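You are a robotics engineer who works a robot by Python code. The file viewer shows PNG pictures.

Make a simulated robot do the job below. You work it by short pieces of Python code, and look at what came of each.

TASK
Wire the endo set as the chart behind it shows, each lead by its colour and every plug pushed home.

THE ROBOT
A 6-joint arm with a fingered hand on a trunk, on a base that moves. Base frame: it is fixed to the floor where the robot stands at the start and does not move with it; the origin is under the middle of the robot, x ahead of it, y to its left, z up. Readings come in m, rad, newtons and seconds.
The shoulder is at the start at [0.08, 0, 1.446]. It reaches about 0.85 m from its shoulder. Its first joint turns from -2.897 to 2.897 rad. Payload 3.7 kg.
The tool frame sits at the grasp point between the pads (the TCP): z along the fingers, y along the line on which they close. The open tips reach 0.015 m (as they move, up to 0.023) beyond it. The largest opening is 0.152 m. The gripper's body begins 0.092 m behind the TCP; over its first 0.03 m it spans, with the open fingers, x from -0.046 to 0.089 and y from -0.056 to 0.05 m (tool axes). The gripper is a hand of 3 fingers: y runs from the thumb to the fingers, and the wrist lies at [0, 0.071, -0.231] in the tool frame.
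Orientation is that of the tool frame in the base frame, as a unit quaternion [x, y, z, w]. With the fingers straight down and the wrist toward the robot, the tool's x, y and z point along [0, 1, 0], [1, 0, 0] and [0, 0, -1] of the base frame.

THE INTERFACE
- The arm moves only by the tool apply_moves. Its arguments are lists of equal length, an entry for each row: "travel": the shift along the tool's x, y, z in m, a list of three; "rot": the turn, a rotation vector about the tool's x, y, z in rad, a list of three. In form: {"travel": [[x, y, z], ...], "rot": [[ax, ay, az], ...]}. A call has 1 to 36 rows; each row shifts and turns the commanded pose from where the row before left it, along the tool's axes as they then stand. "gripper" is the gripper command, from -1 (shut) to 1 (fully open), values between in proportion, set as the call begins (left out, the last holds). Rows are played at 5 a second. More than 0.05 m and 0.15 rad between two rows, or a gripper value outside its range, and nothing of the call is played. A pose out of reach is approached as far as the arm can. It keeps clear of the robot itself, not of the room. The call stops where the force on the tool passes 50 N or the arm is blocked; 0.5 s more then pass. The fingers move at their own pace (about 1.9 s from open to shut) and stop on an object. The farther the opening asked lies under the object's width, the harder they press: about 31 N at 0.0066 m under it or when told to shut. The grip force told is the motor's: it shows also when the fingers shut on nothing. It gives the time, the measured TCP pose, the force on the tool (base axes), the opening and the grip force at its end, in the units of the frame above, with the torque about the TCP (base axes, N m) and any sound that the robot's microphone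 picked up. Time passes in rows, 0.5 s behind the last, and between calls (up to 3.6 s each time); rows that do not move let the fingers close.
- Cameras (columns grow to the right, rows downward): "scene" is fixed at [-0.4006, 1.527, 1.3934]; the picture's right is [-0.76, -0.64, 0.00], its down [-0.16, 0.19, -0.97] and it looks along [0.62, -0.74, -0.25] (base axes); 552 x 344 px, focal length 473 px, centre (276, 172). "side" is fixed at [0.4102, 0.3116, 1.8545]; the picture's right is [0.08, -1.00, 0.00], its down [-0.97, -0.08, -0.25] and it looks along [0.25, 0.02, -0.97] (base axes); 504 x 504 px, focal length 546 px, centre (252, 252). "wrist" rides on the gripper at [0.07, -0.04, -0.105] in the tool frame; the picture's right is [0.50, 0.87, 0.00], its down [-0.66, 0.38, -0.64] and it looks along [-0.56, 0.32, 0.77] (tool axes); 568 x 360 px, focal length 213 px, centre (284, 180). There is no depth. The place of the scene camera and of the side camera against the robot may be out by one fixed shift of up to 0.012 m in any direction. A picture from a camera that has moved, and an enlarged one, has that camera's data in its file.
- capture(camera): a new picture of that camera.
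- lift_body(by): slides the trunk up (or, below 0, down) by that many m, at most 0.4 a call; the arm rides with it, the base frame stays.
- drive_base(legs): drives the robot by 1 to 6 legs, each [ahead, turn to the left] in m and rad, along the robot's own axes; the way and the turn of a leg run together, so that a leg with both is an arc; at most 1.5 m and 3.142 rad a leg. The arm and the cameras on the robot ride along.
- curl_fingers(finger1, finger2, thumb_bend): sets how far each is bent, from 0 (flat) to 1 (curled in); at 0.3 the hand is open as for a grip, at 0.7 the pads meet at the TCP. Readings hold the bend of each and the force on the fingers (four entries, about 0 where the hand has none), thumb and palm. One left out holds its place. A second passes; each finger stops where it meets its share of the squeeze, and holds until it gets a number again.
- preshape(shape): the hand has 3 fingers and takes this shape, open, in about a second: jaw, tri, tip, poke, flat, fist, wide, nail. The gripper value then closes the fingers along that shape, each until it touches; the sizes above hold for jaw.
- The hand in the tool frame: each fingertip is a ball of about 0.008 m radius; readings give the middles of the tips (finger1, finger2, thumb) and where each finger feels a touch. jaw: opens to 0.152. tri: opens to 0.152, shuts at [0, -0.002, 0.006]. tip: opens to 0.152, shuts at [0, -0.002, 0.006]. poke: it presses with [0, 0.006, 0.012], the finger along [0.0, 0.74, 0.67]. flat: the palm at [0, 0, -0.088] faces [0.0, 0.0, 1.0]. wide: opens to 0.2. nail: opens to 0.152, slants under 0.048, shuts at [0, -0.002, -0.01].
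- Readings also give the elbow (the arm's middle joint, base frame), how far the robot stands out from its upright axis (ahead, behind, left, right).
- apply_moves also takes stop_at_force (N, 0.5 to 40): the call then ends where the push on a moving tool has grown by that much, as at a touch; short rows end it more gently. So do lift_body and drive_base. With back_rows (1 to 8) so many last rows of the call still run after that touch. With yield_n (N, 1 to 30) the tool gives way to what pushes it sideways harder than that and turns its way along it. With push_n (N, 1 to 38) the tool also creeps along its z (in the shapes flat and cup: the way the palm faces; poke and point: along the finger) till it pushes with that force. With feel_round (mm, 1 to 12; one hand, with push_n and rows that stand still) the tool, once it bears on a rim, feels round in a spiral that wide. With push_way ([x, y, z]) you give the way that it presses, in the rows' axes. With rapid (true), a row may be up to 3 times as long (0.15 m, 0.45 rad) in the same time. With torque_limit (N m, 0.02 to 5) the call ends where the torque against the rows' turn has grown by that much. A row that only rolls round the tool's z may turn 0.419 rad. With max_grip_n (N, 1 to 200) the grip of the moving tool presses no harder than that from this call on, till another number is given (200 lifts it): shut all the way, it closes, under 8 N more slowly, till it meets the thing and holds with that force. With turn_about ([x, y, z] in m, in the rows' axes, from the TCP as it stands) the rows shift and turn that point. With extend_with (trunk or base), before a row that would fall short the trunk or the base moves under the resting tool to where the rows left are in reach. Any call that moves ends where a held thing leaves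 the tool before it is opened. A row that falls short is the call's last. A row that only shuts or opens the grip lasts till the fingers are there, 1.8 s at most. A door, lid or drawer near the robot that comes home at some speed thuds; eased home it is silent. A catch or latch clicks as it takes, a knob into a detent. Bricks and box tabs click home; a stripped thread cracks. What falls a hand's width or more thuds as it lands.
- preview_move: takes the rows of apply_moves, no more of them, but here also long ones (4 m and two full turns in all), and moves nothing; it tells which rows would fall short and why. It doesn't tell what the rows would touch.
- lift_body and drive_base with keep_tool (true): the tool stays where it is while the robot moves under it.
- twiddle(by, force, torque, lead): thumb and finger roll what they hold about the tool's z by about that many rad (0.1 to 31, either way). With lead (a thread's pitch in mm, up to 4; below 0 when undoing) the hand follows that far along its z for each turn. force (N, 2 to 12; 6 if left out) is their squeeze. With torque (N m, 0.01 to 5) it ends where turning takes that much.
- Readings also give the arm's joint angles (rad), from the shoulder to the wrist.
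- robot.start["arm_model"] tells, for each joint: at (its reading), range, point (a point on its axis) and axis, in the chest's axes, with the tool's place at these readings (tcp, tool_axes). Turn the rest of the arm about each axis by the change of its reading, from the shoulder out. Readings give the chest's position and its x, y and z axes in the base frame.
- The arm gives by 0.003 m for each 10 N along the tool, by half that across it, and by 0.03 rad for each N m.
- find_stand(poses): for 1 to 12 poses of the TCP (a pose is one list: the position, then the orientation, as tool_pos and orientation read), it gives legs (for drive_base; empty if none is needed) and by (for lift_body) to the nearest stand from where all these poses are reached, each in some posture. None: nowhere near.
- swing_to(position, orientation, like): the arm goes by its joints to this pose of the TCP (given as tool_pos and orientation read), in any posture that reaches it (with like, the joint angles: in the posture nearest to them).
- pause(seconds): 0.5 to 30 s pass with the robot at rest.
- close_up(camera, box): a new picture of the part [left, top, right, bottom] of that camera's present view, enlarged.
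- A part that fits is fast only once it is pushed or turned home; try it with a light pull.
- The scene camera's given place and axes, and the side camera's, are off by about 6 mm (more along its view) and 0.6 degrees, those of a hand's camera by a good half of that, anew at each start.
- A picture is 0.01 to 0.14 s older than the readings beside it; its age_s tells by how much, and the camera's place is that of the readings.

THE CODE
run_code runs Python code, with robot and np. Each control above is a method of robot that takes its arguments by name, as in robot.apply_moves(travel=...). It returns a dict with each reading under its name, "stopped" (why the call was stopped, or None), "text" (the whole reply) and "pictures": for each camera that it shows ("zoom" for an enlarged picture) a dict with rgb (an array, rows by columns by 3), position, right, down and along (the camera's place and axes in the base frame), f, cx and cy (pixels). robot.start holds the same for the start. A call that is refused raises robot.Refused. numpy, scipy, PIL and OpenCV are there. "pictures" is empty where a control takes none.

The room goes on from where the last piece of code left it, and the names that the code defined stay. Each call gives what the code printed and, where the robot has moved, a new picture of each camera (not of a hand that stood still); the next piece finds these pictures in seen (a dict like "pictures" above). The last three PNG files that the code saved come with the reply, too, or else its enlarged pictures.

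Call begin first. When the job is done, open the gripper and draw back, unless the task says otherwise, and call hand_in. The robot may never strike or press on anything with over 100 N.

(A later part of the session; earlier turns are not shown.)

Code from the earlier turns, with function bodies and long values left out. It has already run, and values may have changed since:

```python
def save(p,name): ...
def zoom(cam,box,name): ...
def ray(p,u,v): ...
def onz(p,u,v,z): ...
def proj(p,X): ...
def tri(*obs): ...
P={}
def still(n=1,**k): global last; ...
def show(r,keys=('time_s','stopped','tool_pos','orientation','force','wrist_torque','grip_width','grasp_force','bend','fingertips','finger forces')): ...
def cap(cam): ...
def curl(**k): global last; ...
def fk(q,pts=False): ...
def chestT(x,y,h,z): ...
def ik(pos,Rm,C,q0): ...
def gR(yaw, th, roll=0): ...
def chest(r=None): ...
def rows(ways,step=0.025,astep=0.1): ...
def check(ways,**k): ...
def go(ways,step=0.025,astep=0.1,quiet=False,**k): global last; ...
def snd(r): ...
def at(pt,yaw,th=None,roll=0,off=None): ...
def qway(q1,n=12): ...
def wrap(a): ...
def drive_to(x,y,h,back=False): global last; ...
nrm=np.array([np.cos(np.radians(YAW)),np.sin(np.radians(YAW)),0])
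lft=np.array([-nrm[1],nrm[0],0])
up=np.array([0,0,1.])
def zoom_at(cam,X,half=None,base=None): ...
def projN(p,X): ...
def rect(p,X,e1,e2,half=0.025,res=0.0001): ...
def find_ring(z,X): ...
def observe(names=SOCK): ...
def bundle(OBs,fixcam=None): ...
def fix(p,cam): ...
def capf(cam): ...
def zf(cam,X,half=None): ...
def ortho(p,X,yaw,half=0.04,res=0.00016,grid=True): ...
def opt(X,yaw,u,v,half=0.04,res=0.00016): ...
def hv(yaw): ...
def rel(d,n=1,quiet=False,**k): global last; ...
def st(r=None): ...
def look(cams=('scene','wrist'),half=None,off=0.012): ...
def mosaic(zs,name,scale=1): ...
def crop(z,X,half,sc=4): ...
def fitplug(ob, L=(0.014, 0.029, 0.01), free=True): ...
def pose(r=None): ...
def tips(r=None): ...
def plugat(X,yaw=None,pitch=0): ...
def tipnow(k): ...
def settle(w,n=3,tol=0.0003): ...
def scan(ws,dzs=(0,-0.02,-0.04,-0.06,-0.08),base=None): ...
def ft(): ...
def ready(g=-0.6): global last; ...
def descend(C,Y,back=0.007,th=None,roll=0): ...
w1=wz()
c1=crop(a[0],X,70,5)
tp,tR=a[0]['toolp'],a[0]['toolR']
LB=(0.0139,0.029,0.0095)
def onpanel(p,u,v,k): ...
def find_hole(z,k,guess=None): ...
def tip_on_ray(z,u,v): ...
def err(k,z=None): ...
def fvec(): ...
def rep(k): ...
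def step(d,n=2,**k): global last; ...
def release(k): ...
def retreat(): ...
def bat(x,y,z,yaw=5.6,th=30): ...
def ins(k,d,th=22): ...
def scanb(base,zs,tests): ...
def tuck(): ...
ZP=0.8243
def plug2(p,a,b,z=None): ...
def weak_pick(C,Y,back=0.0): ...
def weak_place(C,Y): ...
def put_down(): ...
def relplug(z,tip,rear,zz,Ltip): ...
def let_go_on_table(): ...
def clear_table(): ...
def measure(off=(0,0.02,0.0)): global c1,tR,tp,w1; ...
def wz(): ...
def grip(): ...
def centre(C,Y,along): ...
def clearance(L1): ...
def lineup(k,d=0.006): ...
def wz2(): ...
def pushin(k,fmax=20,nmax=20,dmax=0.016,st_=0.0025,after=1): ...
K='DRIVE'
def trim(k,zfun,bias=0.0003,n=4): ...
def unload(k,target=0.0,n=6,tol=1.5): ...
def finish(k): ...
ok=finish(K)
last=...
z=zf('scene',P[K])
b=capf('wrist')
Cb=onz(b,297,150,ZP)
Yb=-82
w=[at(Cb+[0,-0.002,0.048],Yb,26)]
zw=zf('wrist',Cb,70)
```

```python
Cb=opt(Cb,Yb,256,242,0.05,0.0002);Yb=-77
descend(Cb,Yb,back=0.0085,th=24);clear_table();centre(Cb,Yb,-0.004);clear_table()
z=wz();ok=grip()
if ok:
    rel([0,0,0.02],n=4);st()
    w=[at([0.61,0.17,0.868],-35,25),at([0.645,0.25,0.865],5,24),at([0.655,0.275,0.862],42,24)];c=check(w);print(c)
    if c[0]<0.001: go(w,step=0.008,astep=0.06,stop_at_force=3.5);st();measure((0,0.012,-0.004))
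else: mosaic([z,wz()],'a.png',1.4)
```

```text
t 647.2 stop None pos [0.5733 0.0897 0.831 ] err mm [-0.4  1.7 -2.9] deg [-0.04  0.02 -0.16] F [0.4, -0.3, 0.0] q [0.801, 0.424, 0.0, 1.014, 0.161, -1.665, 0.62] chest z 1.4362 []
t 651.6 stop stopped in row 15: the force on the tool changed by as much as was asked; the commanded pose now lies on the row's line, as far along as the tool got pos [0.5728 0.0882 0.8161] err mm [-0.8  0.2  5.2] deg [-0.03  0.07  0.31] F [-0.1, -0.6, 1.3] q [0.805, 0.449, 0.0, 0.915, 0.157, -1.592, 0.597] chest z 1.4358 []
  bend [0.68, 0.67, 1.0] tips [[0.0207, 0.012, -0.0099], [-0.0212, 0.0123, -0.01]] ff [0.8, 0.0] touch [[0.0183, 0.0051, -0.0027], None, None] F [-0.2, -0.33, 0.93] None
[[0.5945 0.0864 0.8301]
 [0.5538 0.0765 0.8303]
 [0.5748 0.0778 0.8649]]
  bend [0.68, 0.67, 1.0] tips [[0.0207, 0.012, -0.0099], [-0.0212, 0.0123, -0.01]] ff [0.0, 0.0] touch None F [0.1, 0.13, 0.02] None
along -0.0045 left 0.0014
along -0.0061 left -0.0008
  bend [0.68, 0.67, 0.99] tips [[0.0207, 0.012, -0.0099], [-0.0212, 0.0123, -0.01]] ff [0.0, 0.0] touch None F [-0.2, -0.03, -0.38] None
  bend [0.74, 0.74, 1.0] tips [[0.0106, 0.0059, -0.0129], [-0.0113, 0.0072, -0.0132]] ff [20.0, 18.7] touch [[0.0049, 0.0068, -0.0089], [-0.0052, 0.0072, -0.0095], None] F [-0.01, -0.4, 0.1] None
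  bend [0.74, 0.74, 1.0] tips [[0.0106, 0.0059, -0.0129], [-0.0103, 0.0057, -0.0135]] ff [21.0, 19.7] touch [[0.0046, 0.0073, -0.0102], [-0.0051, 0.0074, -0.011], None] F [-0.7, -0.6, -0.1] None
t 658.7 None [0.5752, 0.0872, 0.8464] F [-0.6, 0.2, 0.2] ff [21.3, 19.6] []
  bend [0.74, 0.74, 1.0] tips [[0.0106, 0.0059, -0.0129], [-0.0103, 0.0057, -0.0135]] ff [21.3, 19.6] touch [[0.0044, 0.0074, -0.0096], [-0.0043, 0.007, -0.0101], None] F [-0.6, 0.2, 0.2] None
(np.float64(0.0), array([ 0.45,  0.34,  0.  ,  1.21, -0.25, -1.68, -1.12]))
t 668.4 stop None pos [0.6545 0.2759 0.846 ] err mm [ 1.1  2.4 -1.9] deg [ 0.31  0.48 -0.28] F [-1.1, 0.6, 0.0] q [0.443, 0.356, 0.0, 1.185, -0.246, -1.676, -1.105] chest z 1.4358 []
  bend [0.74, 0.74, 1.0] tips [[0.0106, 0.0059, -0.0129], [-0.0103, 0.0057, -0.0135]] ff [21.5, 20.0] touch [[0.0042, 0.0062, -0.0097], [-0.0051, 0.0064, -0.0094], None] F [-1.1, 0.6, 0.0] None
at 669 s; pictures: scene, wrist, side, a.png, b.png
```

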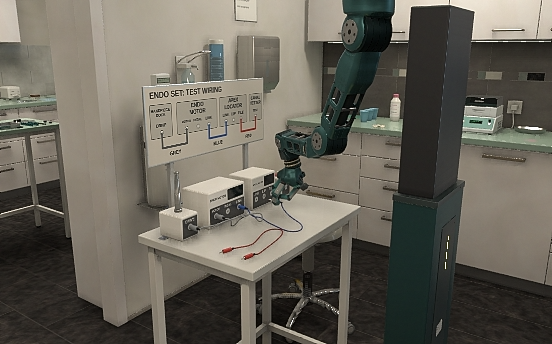

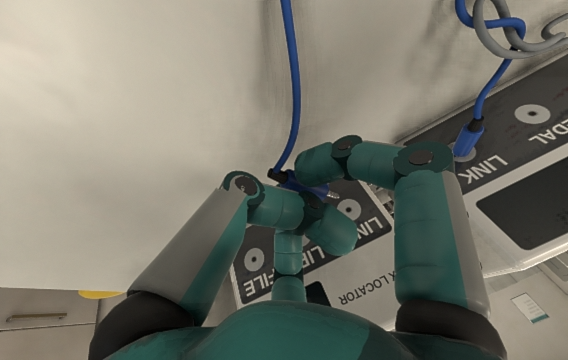

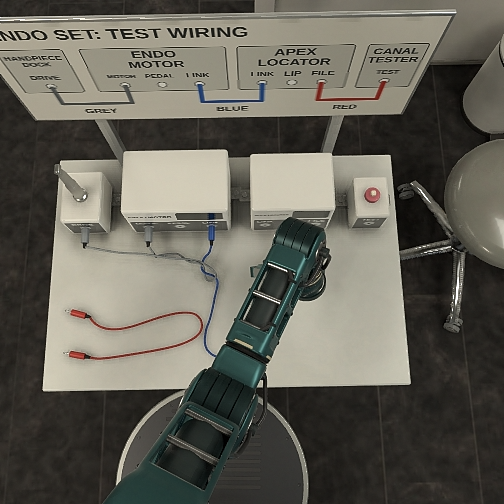

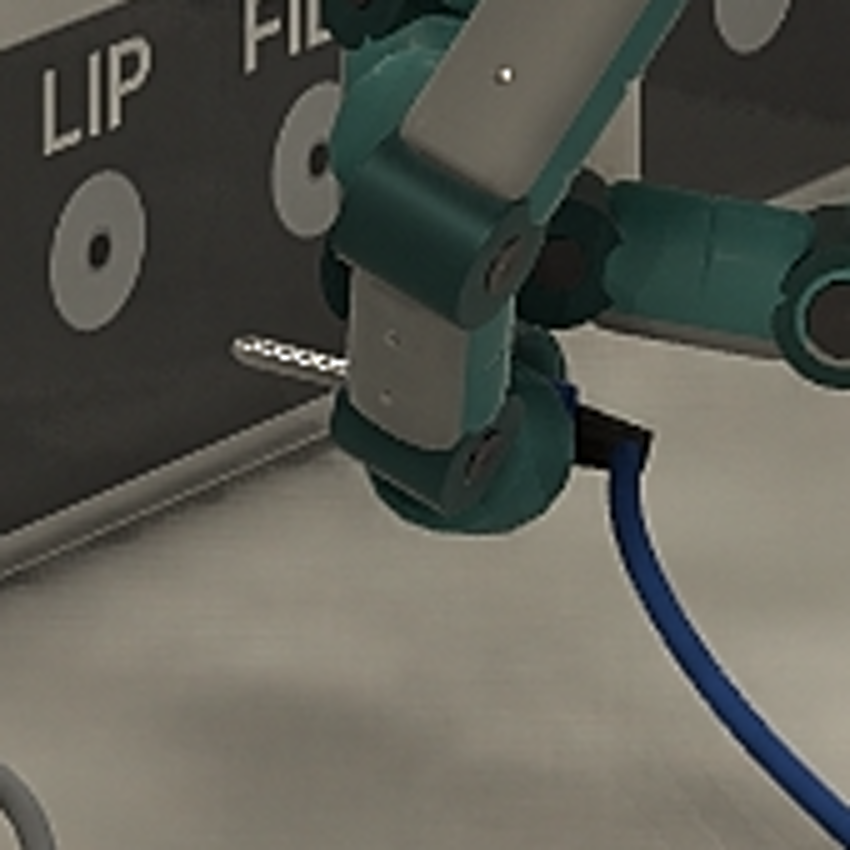

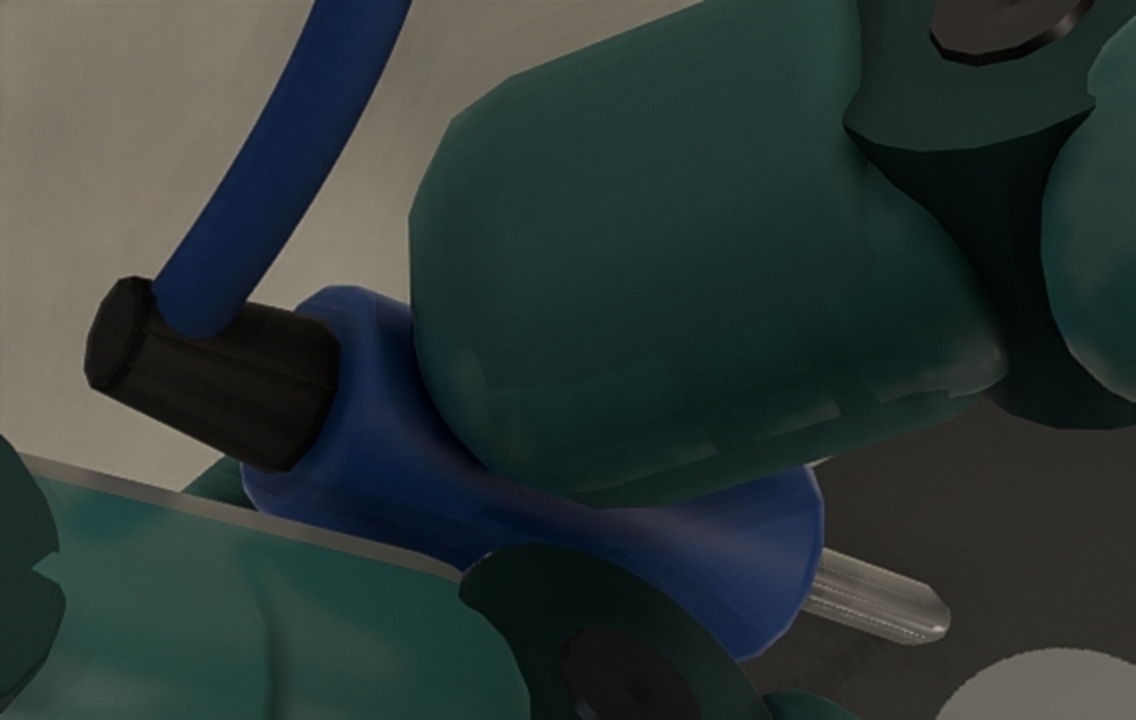

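```python
ob=[(c1,tp,tR,0,232,347,5e-4),(c1,tp,tR,3,648,451,5e-4),(w1,tp,tR,0,472.5,310,4e-4),(w1,tp,tR,3,56.5,167,3e-4),(w1,tp,tR,2,152,199,5e-4)]
TIP,DIR=fitplug(ob,LB)
w=[at([0.66,0.27,0.843],-5,18)];print(check(w));go(w,step=0.008,astep=0.06,stop_at_force=3.5)
put_down()
w=[at([0.65,0.265,0.893],-5,30)];print(check(w));go(w,quiet=True);ready()
go([at([0.664,0.27,0.872],-5,27)],quiet=True);still(2)
Xg=np.array([0.667,0.27,ZP]);zw=zf('wrist',Xg,80)
mosaic([ortho(zw,Xg,-5,half=0.05,res=0.0002),zf('scene',Xg)],'a.png')
```

```text
tip [ 0.0011  0.0371 -0.004 ] yaw_left -0.8 theta_level 9.3 L [0.0133 0.0284 0.0101] sd [0.5393 0.3878 0.4849] [0.8616 0.7898]
res [ 0.1  0.5  0.2  0.2  0.2  0.4  0.2  0.  -0.2  0.1 -0.3 -0.3  0.3]
(np.float64(0.0), array([ 0.39,  0.41,  0.  ,  1.05, -0.09, -1.83, -0.24]))
t 672.0 stop None pos [0.6565 0.2687 0.8301] err mm [ 0.2 -1.6  0.9] deg [ 0.04 -0.47  0.04] F [0.6, -0.4, -0.2] q [0.396, 0.405, 0.0, 1.049, -0.087, -1.819, -0.241] chest z 1.4358 []
  bend [0.74, 0.74, 1.0] tips [[0.0106, 0.0059, -0.0129], [-0.0103, 0.0057, -0.0135]] ff [21.3, 20.2] touch [[0.0052, 0.006, -0.0101], [-0.0047, 0.0068, -0.011], None] F [0.3, 1.1, 0.2] None
  bend [0.7, 0.7, 1.0] tips [[0.0173, 0.0098, -0.0092], [-0.0172, 0.0107, -0.0086]] ff [0.0, 0.0] touch None F [-0.09, 0.03, 0.16] None
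  bend [0.64, 0.64, 1.0] tips [[0.0232, 0.0125, -0.0057], [-0.0235, 0.0128, -0.006]] ff [0.0, 0.1] touch None F [-0.5, -0.1, -0.4] None
  bend [0.61, 0.61, 1.0] tips [[0.0271, 0.0146, -0.004], [-0.0267, 0.0164, -0.0036]] ff [0.1, 0.1] touch None F [-1.0, 0.5, 0.4] None
  bend [0.58, 0.58, 1.0] tips [[0.0303, 0.0176, -0.0008], [-0.0287, 0.0173, -0.0006]] ff [0.0, 0.0] touch None F [0.3, -1.0, 0.8] None
(np.float64(0.0), array([ 0.44,  0.21,  0.  ,  1.51, -0.05, -1.89, -0.29]))
686.5 [0.68, 0.68, 1.0] [[0.0198, 0.0121, -0.0099], [-0.0206, 0.0103, -0.0094]] [0.0, 0.1]
at 688 s; pictures: scene, wrist, side, a.png
```

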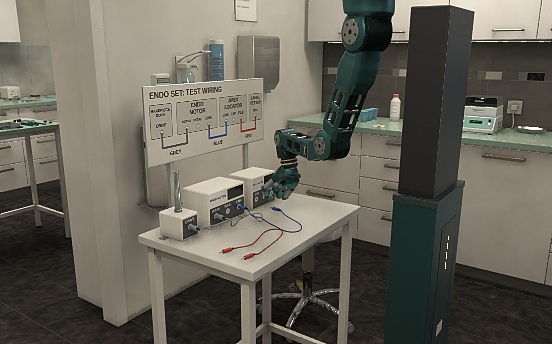

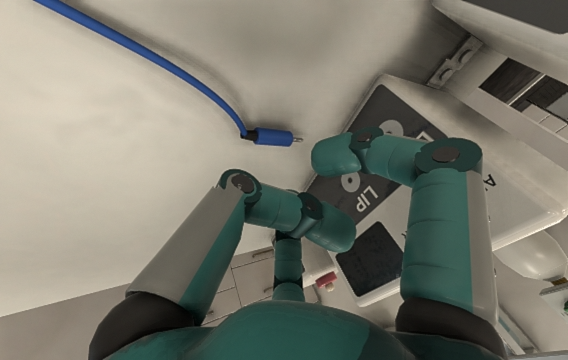

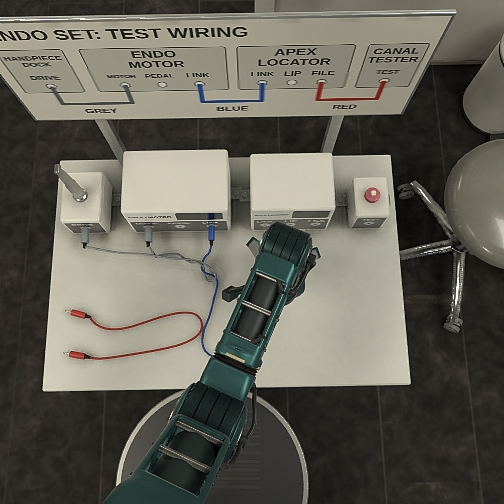

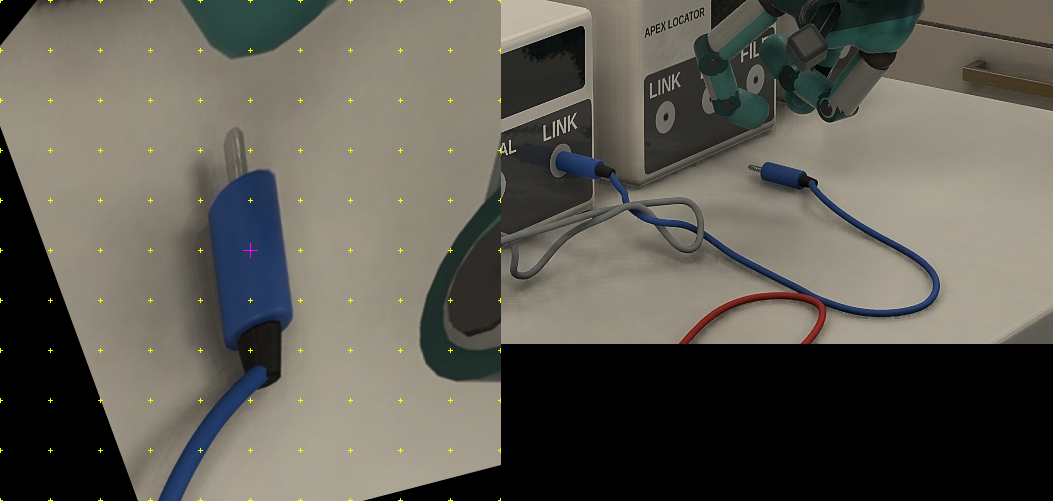

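```python
Cb=opt(Xg,-5,249,256,0.05,0.0002);Yb=1.8
still(1,max_grip_n=28)
descend(Cb,Yb,back=0.0075,th=27);clear_table();centre(Cb,Yb,-0.003);clear_table()
z=wz();ok=grip();z2=wz();mosaic([z,z2],'c.png')
if ok:
    w=[at([0.658,0.275,0.85],2,26),at([0.655,0.275,0.862],42,25)];c=check(w);print(c)
    if c[0]<0.001: go(w,step=0.008,astep=0.06,stop_at_force=3.5);st();measure((0,0.012,-0.004))
```

```text
t 689.1 stop None pos [0.6604 0.2709 0.8328] err mm [ 3.6  0.9 -0.9] deg [ 0.28  0.02 -0.17] F [0.2, 0.0, 0.9] q [0.422, 0.295, 0.0, 1.223, -0.08, -1.73, -0.379] chest z 1.4358 []
t 693.4 stop stopped in row 13: the force on the tool changed by as much as was asked; the commanded pose now lies on the row's line, as far along as the tool got pos [0.6556 0.2697 0.8163] err mm [-1.2 -0.3  5.5] deg [-0.19  0.24  0.12] F [0.2, -0.2, -0.2] q [0.428, 0.295, 0.0, 1.155, -0.089, -1.662, -0.382] chest z 1.4358 []
  bend [0.68, 0.68, 1.0] tips [[0.0198, 0.0121, -0.0099], [-0.0206, 0.0103, -0.0094]] ff [0.1, 0.7] touch [None, [-0.0185, 0.0033, -0.0025], None] F [-0.28, -0.38, 0.61] None
[[0.6613 0.2898 0.8305]
 [0.6612 0.2494 0.8293]
 [0.6638 0.2708 0.8656]]
  bend [0.68, 0.68, 1.0] tips [[0.0198, 0.0121, -0.0099], [-0.0206, 0.0103, -0.0094]] ff [0.0, 0.0] touch None F [-0.13, -0.09, -0.09] None
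along -0.0041 left -0.0018
along -0.0039 left -0.0006
  bend [0.68, 0.68, 1.0] tips [[0.0198, 0.0121, -0.0099], [-0.0206, 0.0103, -0.0094]] ff [0.1, 0.0] touch None F [0.36, -0.29, 0.14] None
  bend [0.73, 0.72, 1.0] tips [[0.013, 0.0071, -0.0117], [-0.0134, 0.0084, -0.0102]] ff [13.8, 14.4] touch [[0.0055, 0.0092, -0.0043], [-0.0055, 0.0084, -0.0033], None] F [0.46, 0.33, 0.69] None
  bend [0.73, 0.72, 1.0] tips [[0.013, 0.0071, -0.0117], [-0.0134, 0.0084, -0.0102]] ff [14.0, 14.0] touch [[0.0045, 0.0097, -0.0038], [-0.0057, 0.0081, -0.0038], None] F [0.1, 0.3, 0.3] None
(np.float64(0.0), array([ 0.46,  0.34,  0.  ,  1.22, -0.24, -1.67, -1.12]))
t 701.5 stop None pos [0.6533 0.2738 0.8483] err mm [-0.2  0.2  0.5] deg [ 0.42 -0.1  -0.26] F [-0.1, 0.2, -0.3] q [0.463, 0.342, 0.0, 1.204, -0.229, -1.662, -1.121] chest z 1.4358 []
  bend [0.73, 0.72, 1.0] tips [[0.013, 0.0071, -0.0117], [-0.0134, 0.0084, -0.0102]] ff [13.9, 13.9] touch [[0.0049, 0.009, -0.0037], [-0.0052, 0.0088, -0.0029], None] F [-0.1, 0.2, -0.3] None
at 702 s; pictures: scene, wrist, side, c.png, a.png, b.png
```

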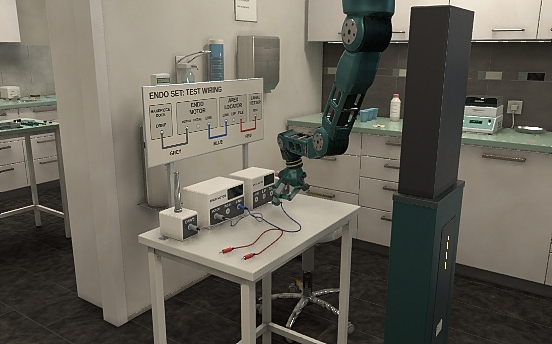

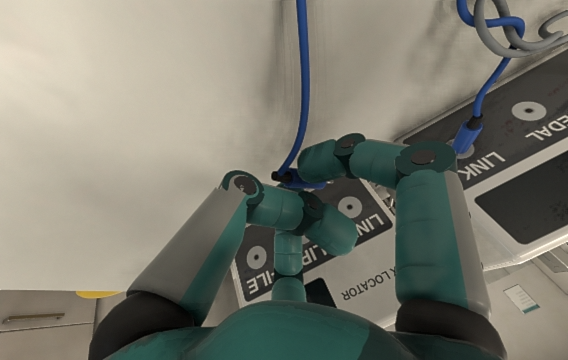

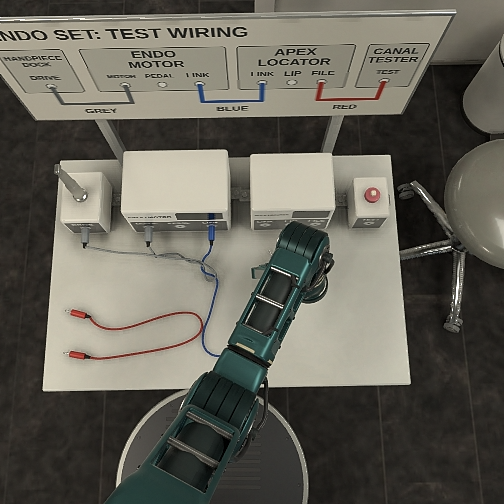

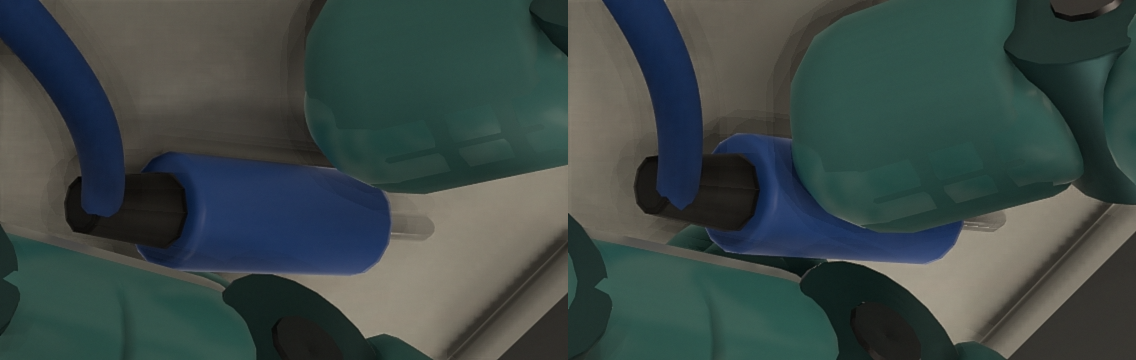

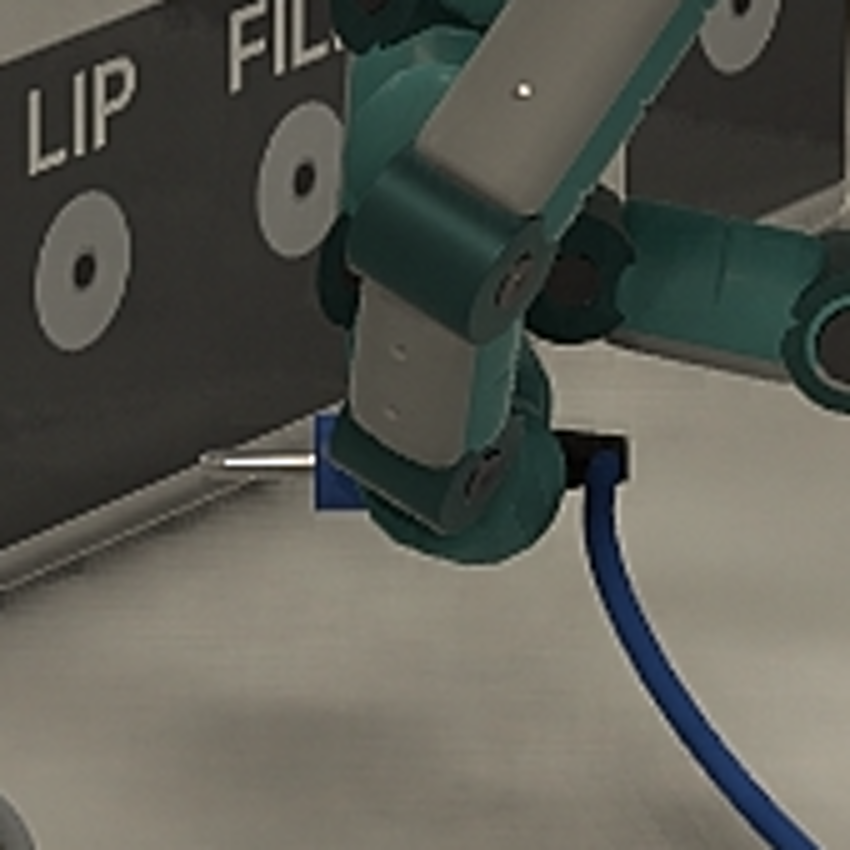

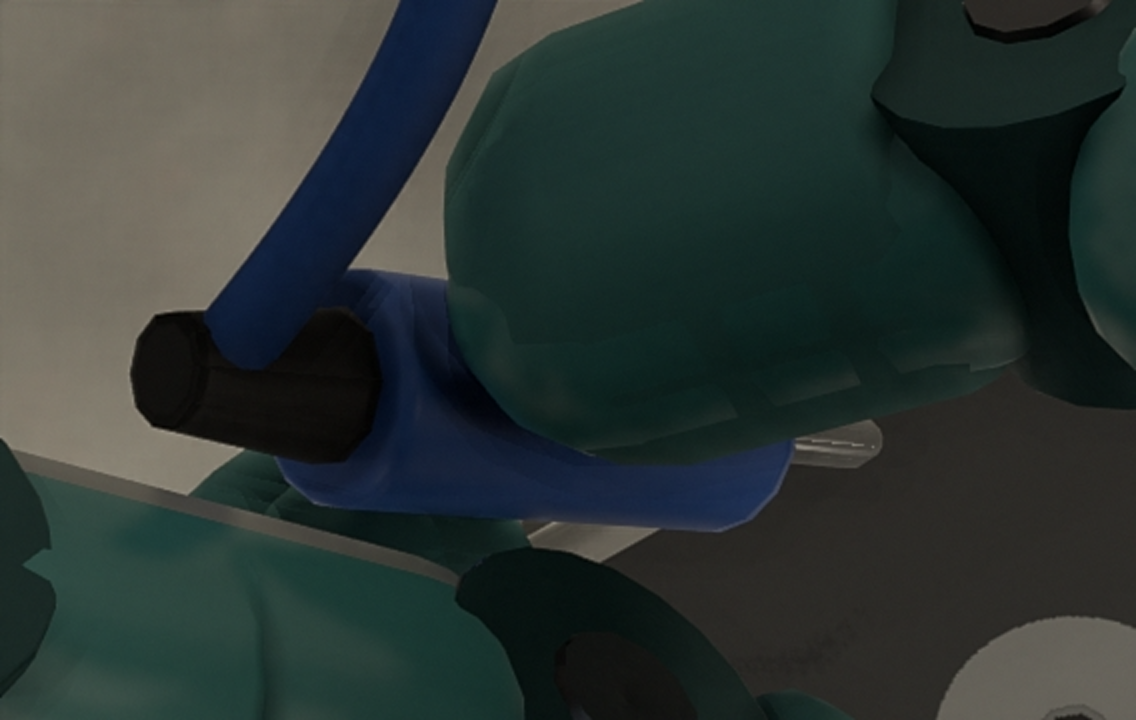

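```python
ob=[(c1,tp,tR,0,200,461,5e-4),(c1,tp,tR,1,316,462,5e-4),(c1,tp,tR,3,628,460,5e-4),(w1,tp,tR,0,439,220.5,4e-4),(w1,tp,tR,3,84,186,3e-4),(w1,tp,tR,2,169,194,5e-4)]
LB=(0.0136,0.0286,0.010)
TIP,DIR=fitplug(ob,LB);clearance(0.0136)
K='LINK2'
def lineup(k,d=0.006,L=0.014):
    w=[plugat(P[k]-nrm*0.025),plugat(P[k]-nrm*d)];c=check(w+[plugat(P[k]+nrm*(L+0.008))]);print(c)
    if c[0]>0.001: return False
    go(w[:1],step=0.008,astep=0.05,stop_at_force=4);st()
    if last['stopped'] or last['finger forces'][0]<5: return False
    go(w[1:],step=0.004,stop_at_force=3);still(2);print(tipnow(k));return True
if lineup(K,0.007):
    w3=wz();mosaic([w3],'b.png',2);e,s=err(K,w3);print(proj(w3,w3['toolp']+w3['toolR']@TIP)*2)
```

```text
tip [0.0009 0.0354 0.0112] yaw_left 0.6 theta_level 25.7 L [0.0141 0.0267 0.0104] sd [0.5213 0.3698 0.4651] [0.8611 0.6886]
res [-0.6 -0.8 -0.3 -1.4 -1.4 -2.1 -0.7 -1.3 -0.9 -1.1 -0.3 -0.7  0.3 -0.9
  0.2]
body front 23.2 hinge ~ 19.1 thumb 15.9
(np.float64(0.0), array([ 0.3 ,  0.45,  0.  ,  1.05, -0.08, -1.74, -0.32]))
t 705.0 stop None pos [0.6674 0.3002 0.8503] err mm [ 0.1 -1.1 -1.6] deg [-0.16  0.25  0.21] F [-0.1, -0.4, 0.0] q [0.344, 0.3, 0.0, 1.283, -0.094, -1.819, -0.37] chest z 1.4358 []
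  bend [0.73, 0.72, 1.0] tips [[0.013, 0.0071, -0.0117], [-0.0134, 0.0084, -0.0102]] ff [14.0, 14.0] touch [[0.0048, 0.0077, -0.0048], [-0.0058, 0.0094, -0.0026], None] F [-0.1, -0.4, 0.0] None
t 706.5 stop None pos [0.6851 0.3031 0.8522] err mm [-0.1  0.1  0.4] deg [ 0.17 -0.17 -0.11] F [0.4, 0.8, 0.7] q [0.328, 0.354, 0.0, 1.208, -0.08, -1.792, -0.344] chest z 1.4358 []
(array([-7.2591, -0.037 ,  0.6199]), array([-0.0912,  0.2043]))
hole-P [-0.   0.1 -0.5] score 0.58 tip err (depth,left,up) [-7.26 -0.14  1.17]
[873.7129 432.6517]
at 707 s; pictures: scene, wrist, side, b.png
```

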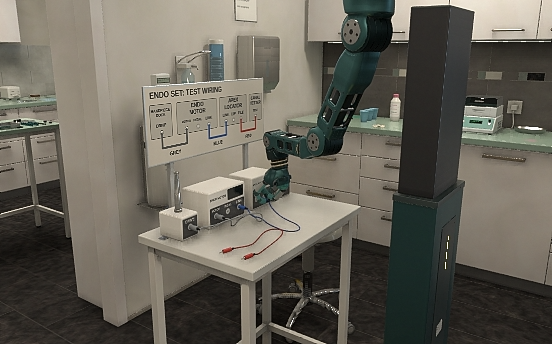

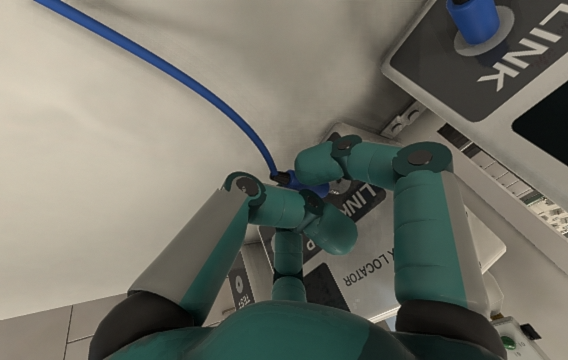

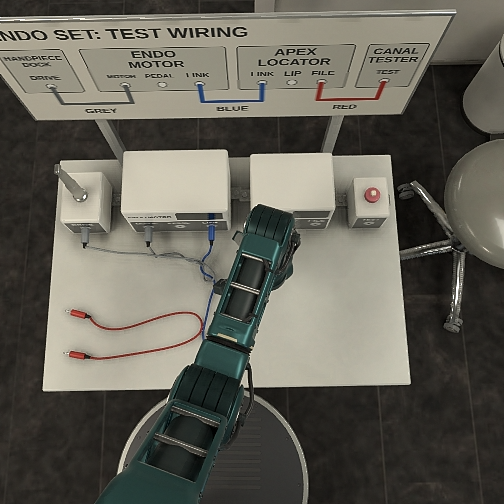

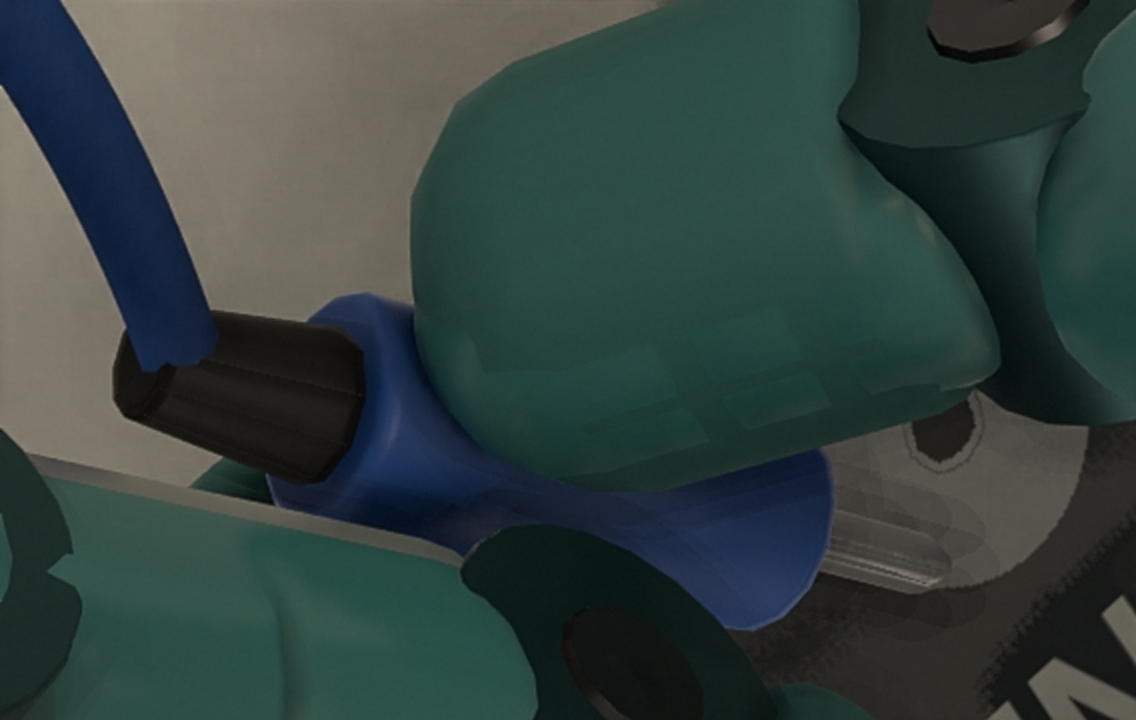

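```python
st()
w=[at([0.665,0.298,0.862],5,20),at([0.66,0.28,0.862],42,20)];c=check(w);print(c)
if c[0]<0.001: go(w,step=0.008,astep=0.06,stop_at_force=3.5);st();measure((0,0.012,-0.004))
```

```text
bend [0.74, 0.73, 1.0] tips [[0.0111, 0.006, -0.0121], [-0.0123, 0.0072, -0.0125]] ff [13.5, 13.9] touch [[0.0052, 0.0071, -0.009], [-0.0051, 0.0065, -0.0081], None] F [0.0, -0.1, -0.16] None
(np.float64(0.0), array([ 0.4 ,  0.38,  0.  ,  1.16, -0.31, -1.71, -1.07]))
t 710.6 stop None pos [0.6585 0.2784 0.8471] err mm [ 0.9  0.6 -1. ] deg [-0.23  0.22  0.02] F [0.2, 0.7, 0.2] q [0.394, 0.384, 0.0, 1.148, -0.309, -1.705, -1.066] chest z 1.4358 []
  bend [0.74, 0.73, 1.0] tips [[0.0111, 0.006, -0.0121], [-0.0123, 0.0072, -0.0125]] ff [13.8, 13.8] touch [[0.005, 0.0068, -0.0086], [-0.0053, 0.0074, -0.0085], None] F [0.2, 0.7, 0.2] None
at 711 s; pictures: scene, wrist, side, a.png, b.png
```

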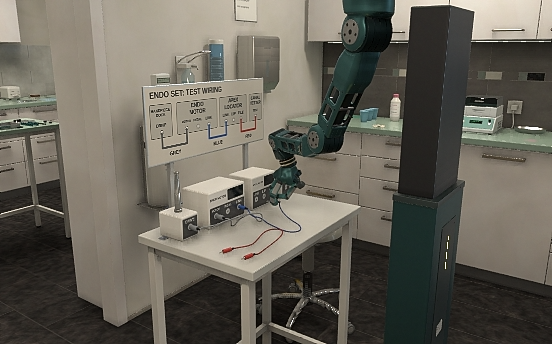

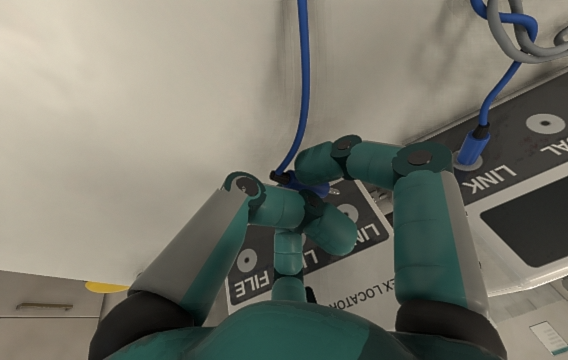

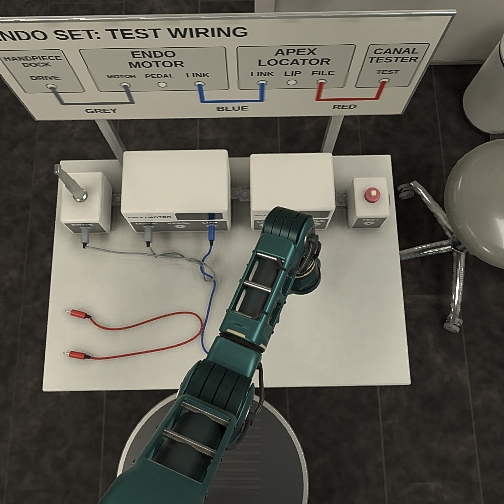

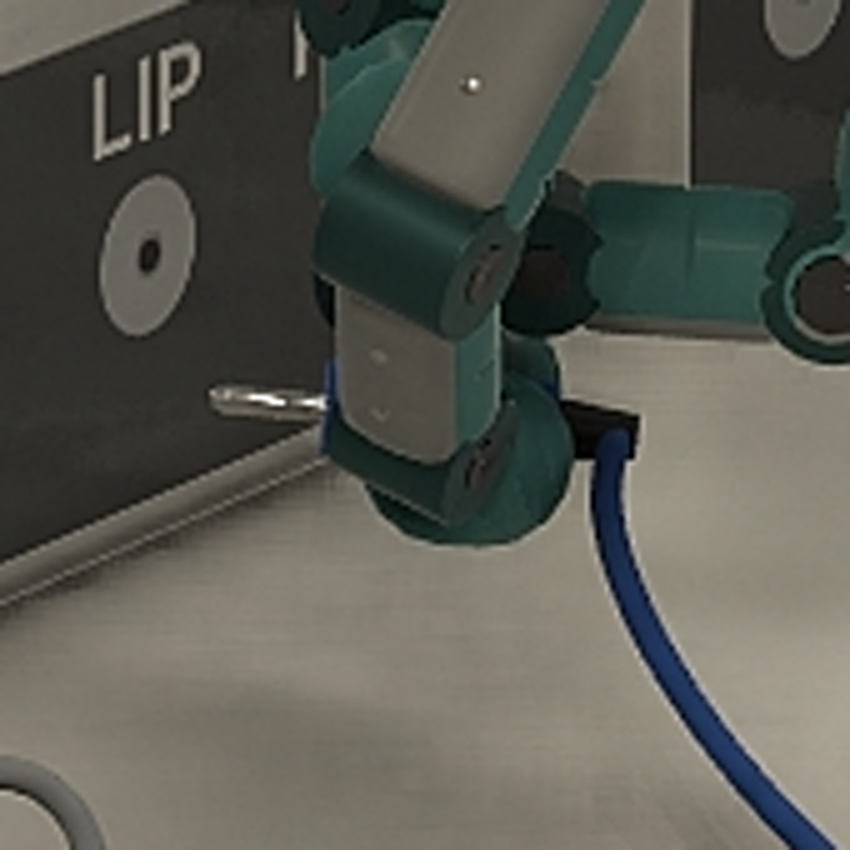

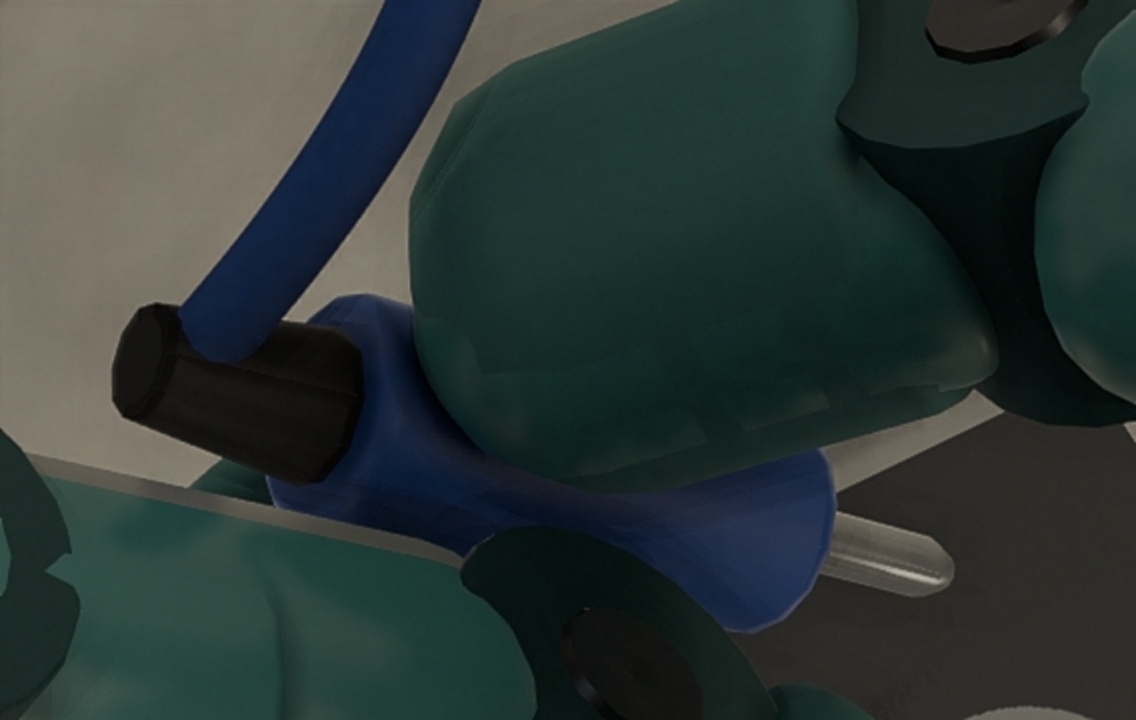

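```python
ob=[(c1,tp,tR,0,208,396,5e-4),(c1,tp,tR,1,325,407,5e-4),(c1,tp,tR,3,637,436,5e-4),(w1,tp,tR,0,474.5,285.5,4e-4),(w1,tp,tR,3,71,180.5,3e-4),(w1,tp,tR,2,164,202,5e-4)]
TIP,DIR=fitplug(ob,LB);clearance(0.0136)
def lineup(k,d=0.006,L=0.014,pitch=0):
    w=[plugat(P[k]-nrm*0.025,pitch=pitch),plugat(P[k]-nrm*d,pitch=pitch)];c=check(w+[plugat(P[k]+nrm*(L+0.008),pitch=pitch)]);print(c)
    if c[0]>0.001: return False
    go(w[:1],step=0.008,astep=0.05,stop_at_force=4);st()
    if last['stopped'] or last['finger forces'][0]<5: return False
    go(w[1:],step=0.004,stop_at_force=3);still(2);print(tipnow(k));return True
if lineup(K,0.007,pitch=2):
    w3=wz();mosaic([w3],'b.png',2);e,s=err(K,w3);print(proj(w3,w3['toolp']+w3['toolR']@TIP)*2)
```

```text
tip [0.0013 0.0383 0.0006] yaw_left 0.6 theta_level 13.7 L [0.014  0.0276 0.0101] sd [0.5338 0.3828 0.4504] [0.8779 0.771 ]
res [ 0.1  0.1 -0.2 -0.1 -0.3 -0.5  0.  -0.  -0.1 -0.4 -0.2  0.3  0.2 -0.5
  0.1]
body front 23.7 hinge ~ 22.4 thumb 26.2
(np.float64(0.0), array([ 0.28,  0.64,  0.  ,  0.7 , -0.12, -1.74, -0.29]))
t 714.1 stop None pos [0.6651 0.2986 0.8479] err mm [-1.9 -2.3  0.6] deg [ 0.15 -0.06  0.04] F [0.1, 0.8, 0.5] q [0.314, 0.431, 0.0, 1.072, -0.138, -1.901, -0.342] chest z 1.4358 []
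  bend [0.74, 0.73, 1.0] tips [[0.0111, 0.006, -0.0121], [-0.0123, 0.0072, -0.0125]] ff [13.7, 13.7] touch [[0.0048, 0.0066, -0.0093], [-0.0055, 0.0068, -0.0093], None] F [0.1, 0.8, 0.5] None
t 715.7 stop None pos [0.6858 0.3052 0.8477] err mm [0.9 2.5 0.4] deg [ 0.05 -0.01  0.04] F [-0.2, -0.1, -0.2] q [0.291, 0.508, 0.0, 0.941, -0.127, -1.85, -0.314] chest z 1.4358 []
(array([-5.9307,  2.5251,  0.5709]), array([0.0649, 2.0382]))
hole-P [ 0.1 -0.6 -0.6] score 0.93 tip err (depth,left,up) [-5.93  3.13  1.22]
[948.9673 570.5832]
at 716 s; pictures: scene, wrist, side, b.png
```

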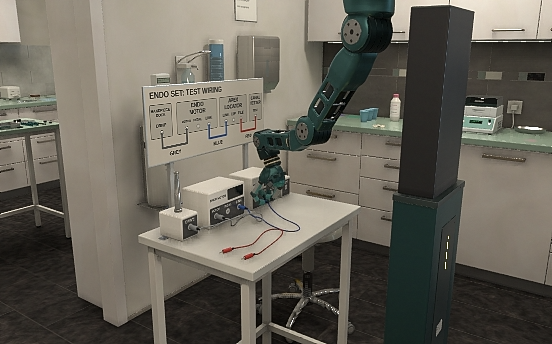

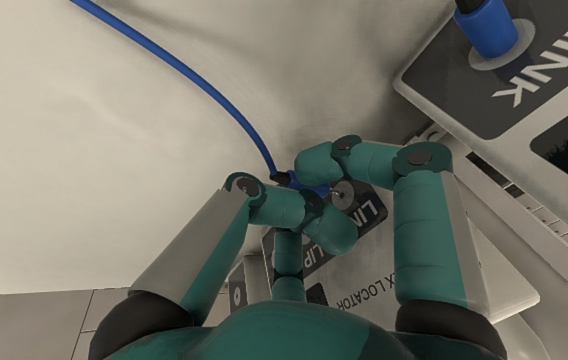

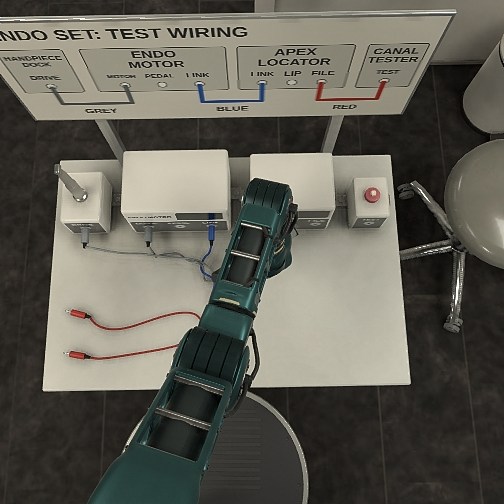

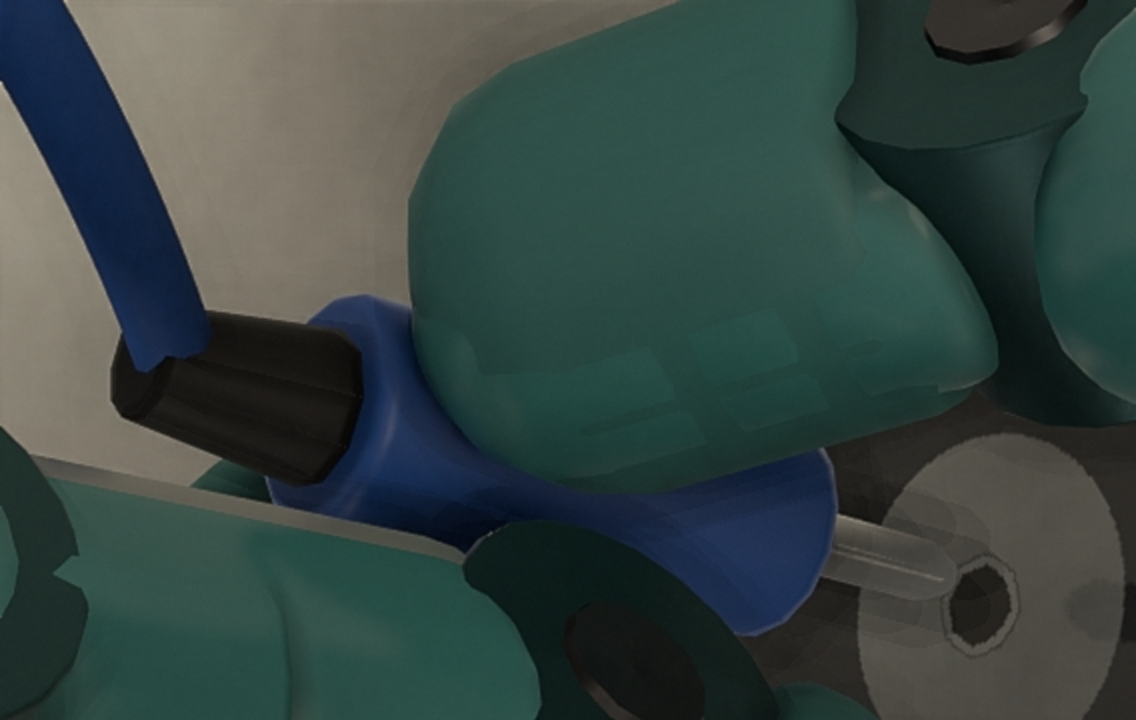

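```python
TIP=tip_on_ray(w3,476.5,288)
if trim(K,wz,n=5):
    d=tipnow(K)[0][0]/1000
    rel(nrm*(0.005-d),n=11,stop_at_force=4);still(2);e=rep(K)
mosaic([wz()],'a.png',2)
```

```text
hole-P [ 0.1 -0.6 -0.6] score 0.93 tip err (depth,left,up) [-5.76  3.07  1.52]
hole-P [ 0.1 -0.6 -1.1] score 0.92 tip err (depth,left,up) [-5.47  0.54 -0.06]
hole-P [ 0.1 -0.7 -1.4] score 0.92 tip err (depth,left,up) [-5.47  0.62  0.21]
hole-P [ 0.1 -1.   0.1] score 0.95 tip err (depth,left,up) [-5.24 -2.09  0.33]
hole-P [ 0.1 -0.6 -0.2] score 0.94 tip err (depth,left,up) [-4.94 -0.66  0.4 ]
hole-P [ 0.1 -1.1  0. ] score 0.92 tip err (depth,left,up) [-4.34  0.03  0.29]
t 723.1 None [0.6944, 0.3036, 0.8473] F [-3.5, 0.2, -0.5] ff [15.0, 14.9] []
t 723.6 tip [3.2 0.4 0.7] F [-2.3  0.3 -1. ] ff [15.3, 15.0, 0.0] None []
at 724 s; pictures: scene, wrist, side, a.png
```

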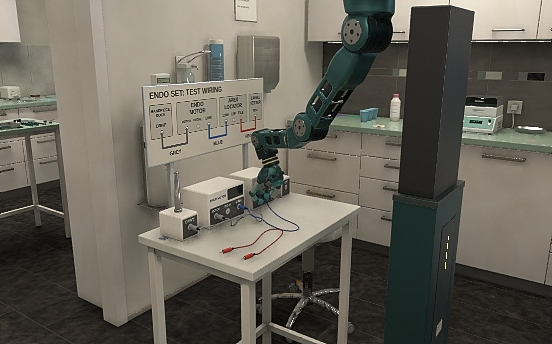

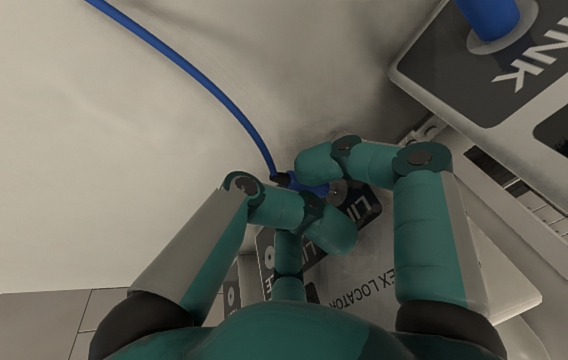

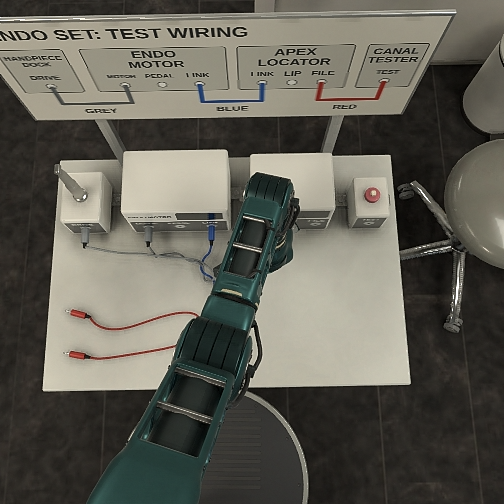

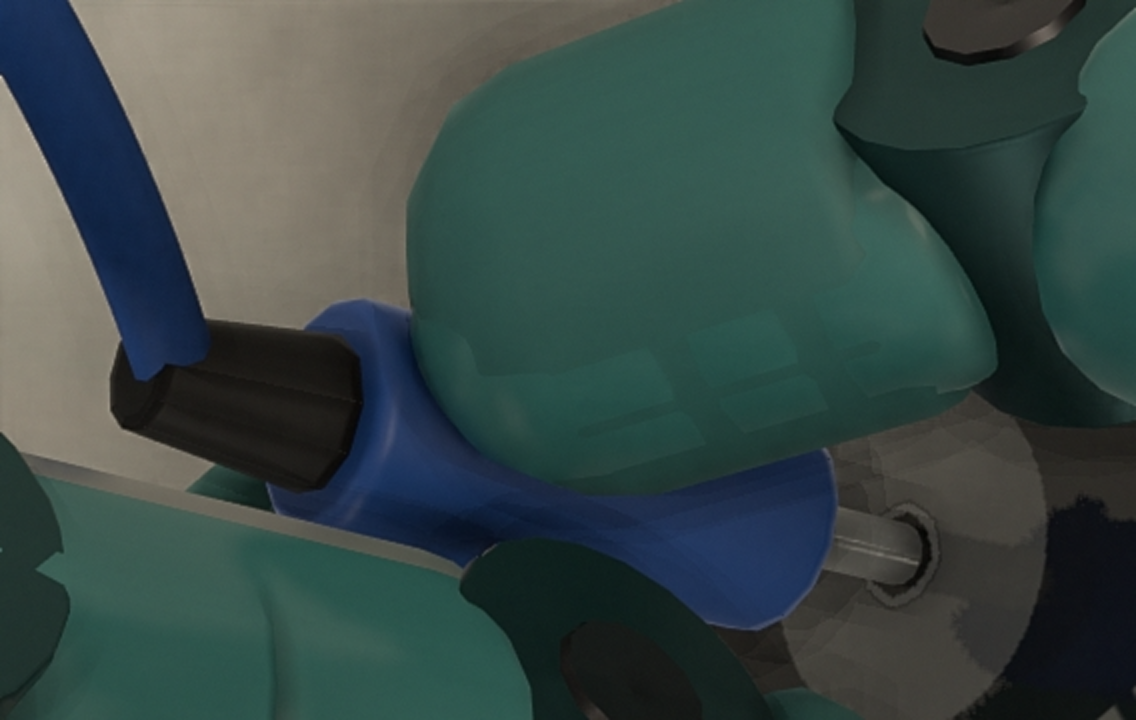

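```python
import inspect
still(2);rep(K);st()
s=pushin(K,fmax=20,nmax=5,dmax=0.0165)
print(s,last['text'])
mosaic([wz()],'b.png',2)
```

```text
t 724.1 tip [3.2 0.3 0.7] F [-2.8  0.6 -0.9] ff [15.5, 15.0, 0.0] None []
  bend [0.74, 0.73, 1.0] tips [[0.0111, 0.006, -0.0121], [-0.0123, 0.0072, -0.0125]] ff [15.5, 15.0] touch [[0.0035, 0.0072, -0.0087], [-0.0047, 0.0073, -0.0096], None] F [-2.84, 0.37, -0.86] None
t 725.1 tip [6.5 1.1 0.1] F [-3.3 -0.1 -0.8] ff [15.5, 15.3, 0.1] None []
t 725.9 tip [ 8.3 -0.5  0.1] F [-3.5 -0.4 -1.7] ff [15.7, 15.8, 0.0] None []
t 726.8 tip [ 8.7 -0.1 -0.5] F [-5.2  0.2 -0.7] ff [17.4, 16.3, 0.0] None []
t 727.7 tip [ 9.6  0.  -0.9] F [-8.2  0.4 -0.3] ff [19.4, 18.5, 0.1] None []
t 728.8 tip [10.6  0.1 -1.2] F [-10.2  -0.    0.1] ff [18.4, 17.9, 0.1] None []
  bend [0.74, 0.74, 1.0] tips [[0.0108, 0.0062, -0.0131], [-0.0113, 0.0074, -0.0125]] ff [18.4, 17.9] touch [[0.0042, 0.0067, -0.01], [-0.0056, 0.0064, -0.0099], [0.0051, 0.0379, -0.038]] F [-10.17, -1.01, 0.06] None
False time_s: 728.8
tool_pos: [0.7022, 0.3037, 0.8474]
orientation: [0.669, 0.731, 0.101, 0.091]
force: [-11.7, -1.5, 0.2]
mean force: [-10.17, -1.01, 0.06]
wrist_torque: [0.04, -0.13, -0.02]
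grip_width: 0.0234
grasp_force: 18.1
shape: fingers
bend: [0.74, 0.74, 1.0]
finger forces: [18.4, 17.9, 0.1, 0.0, 0.3, 0.0]
fingertips: [[0.0108, 0.0062, -0.0131], [-0.0113, 0.0074, -0.0125], [0.0005, 0.0294, -0.0412]]
touch: [[0.0042, 0.0067, -0.01], [-0.0056, 0.0064, -0.0099], [0.0051, 0.0379, -0.038]]
joint angles: [0.284, 0.6, 0.0, 0.763, -0.122, -1.772, -0.297]
elbow: [0.4672, 0.3562, 1.1744]
joints allow a turn about the tool's z of: [3.316, -2.618]
trunk travel left (down, up): [-0.797, 0.043]
robot x, y, heading: [0.1706, 0.3982, 0.079]
stands out: [0.586, 0.268, 0.304, 0.304]
chest position: [0.1672, 0.3957, 1.4371]
chest axes: [[0.9971, 0.0759, 0.0017], [-0.0759, 0.9971, 0.0001], [-0.0017, -0.0002, 1.0]]
at 729 s; pictures: scene, wrist, side, b.png
```

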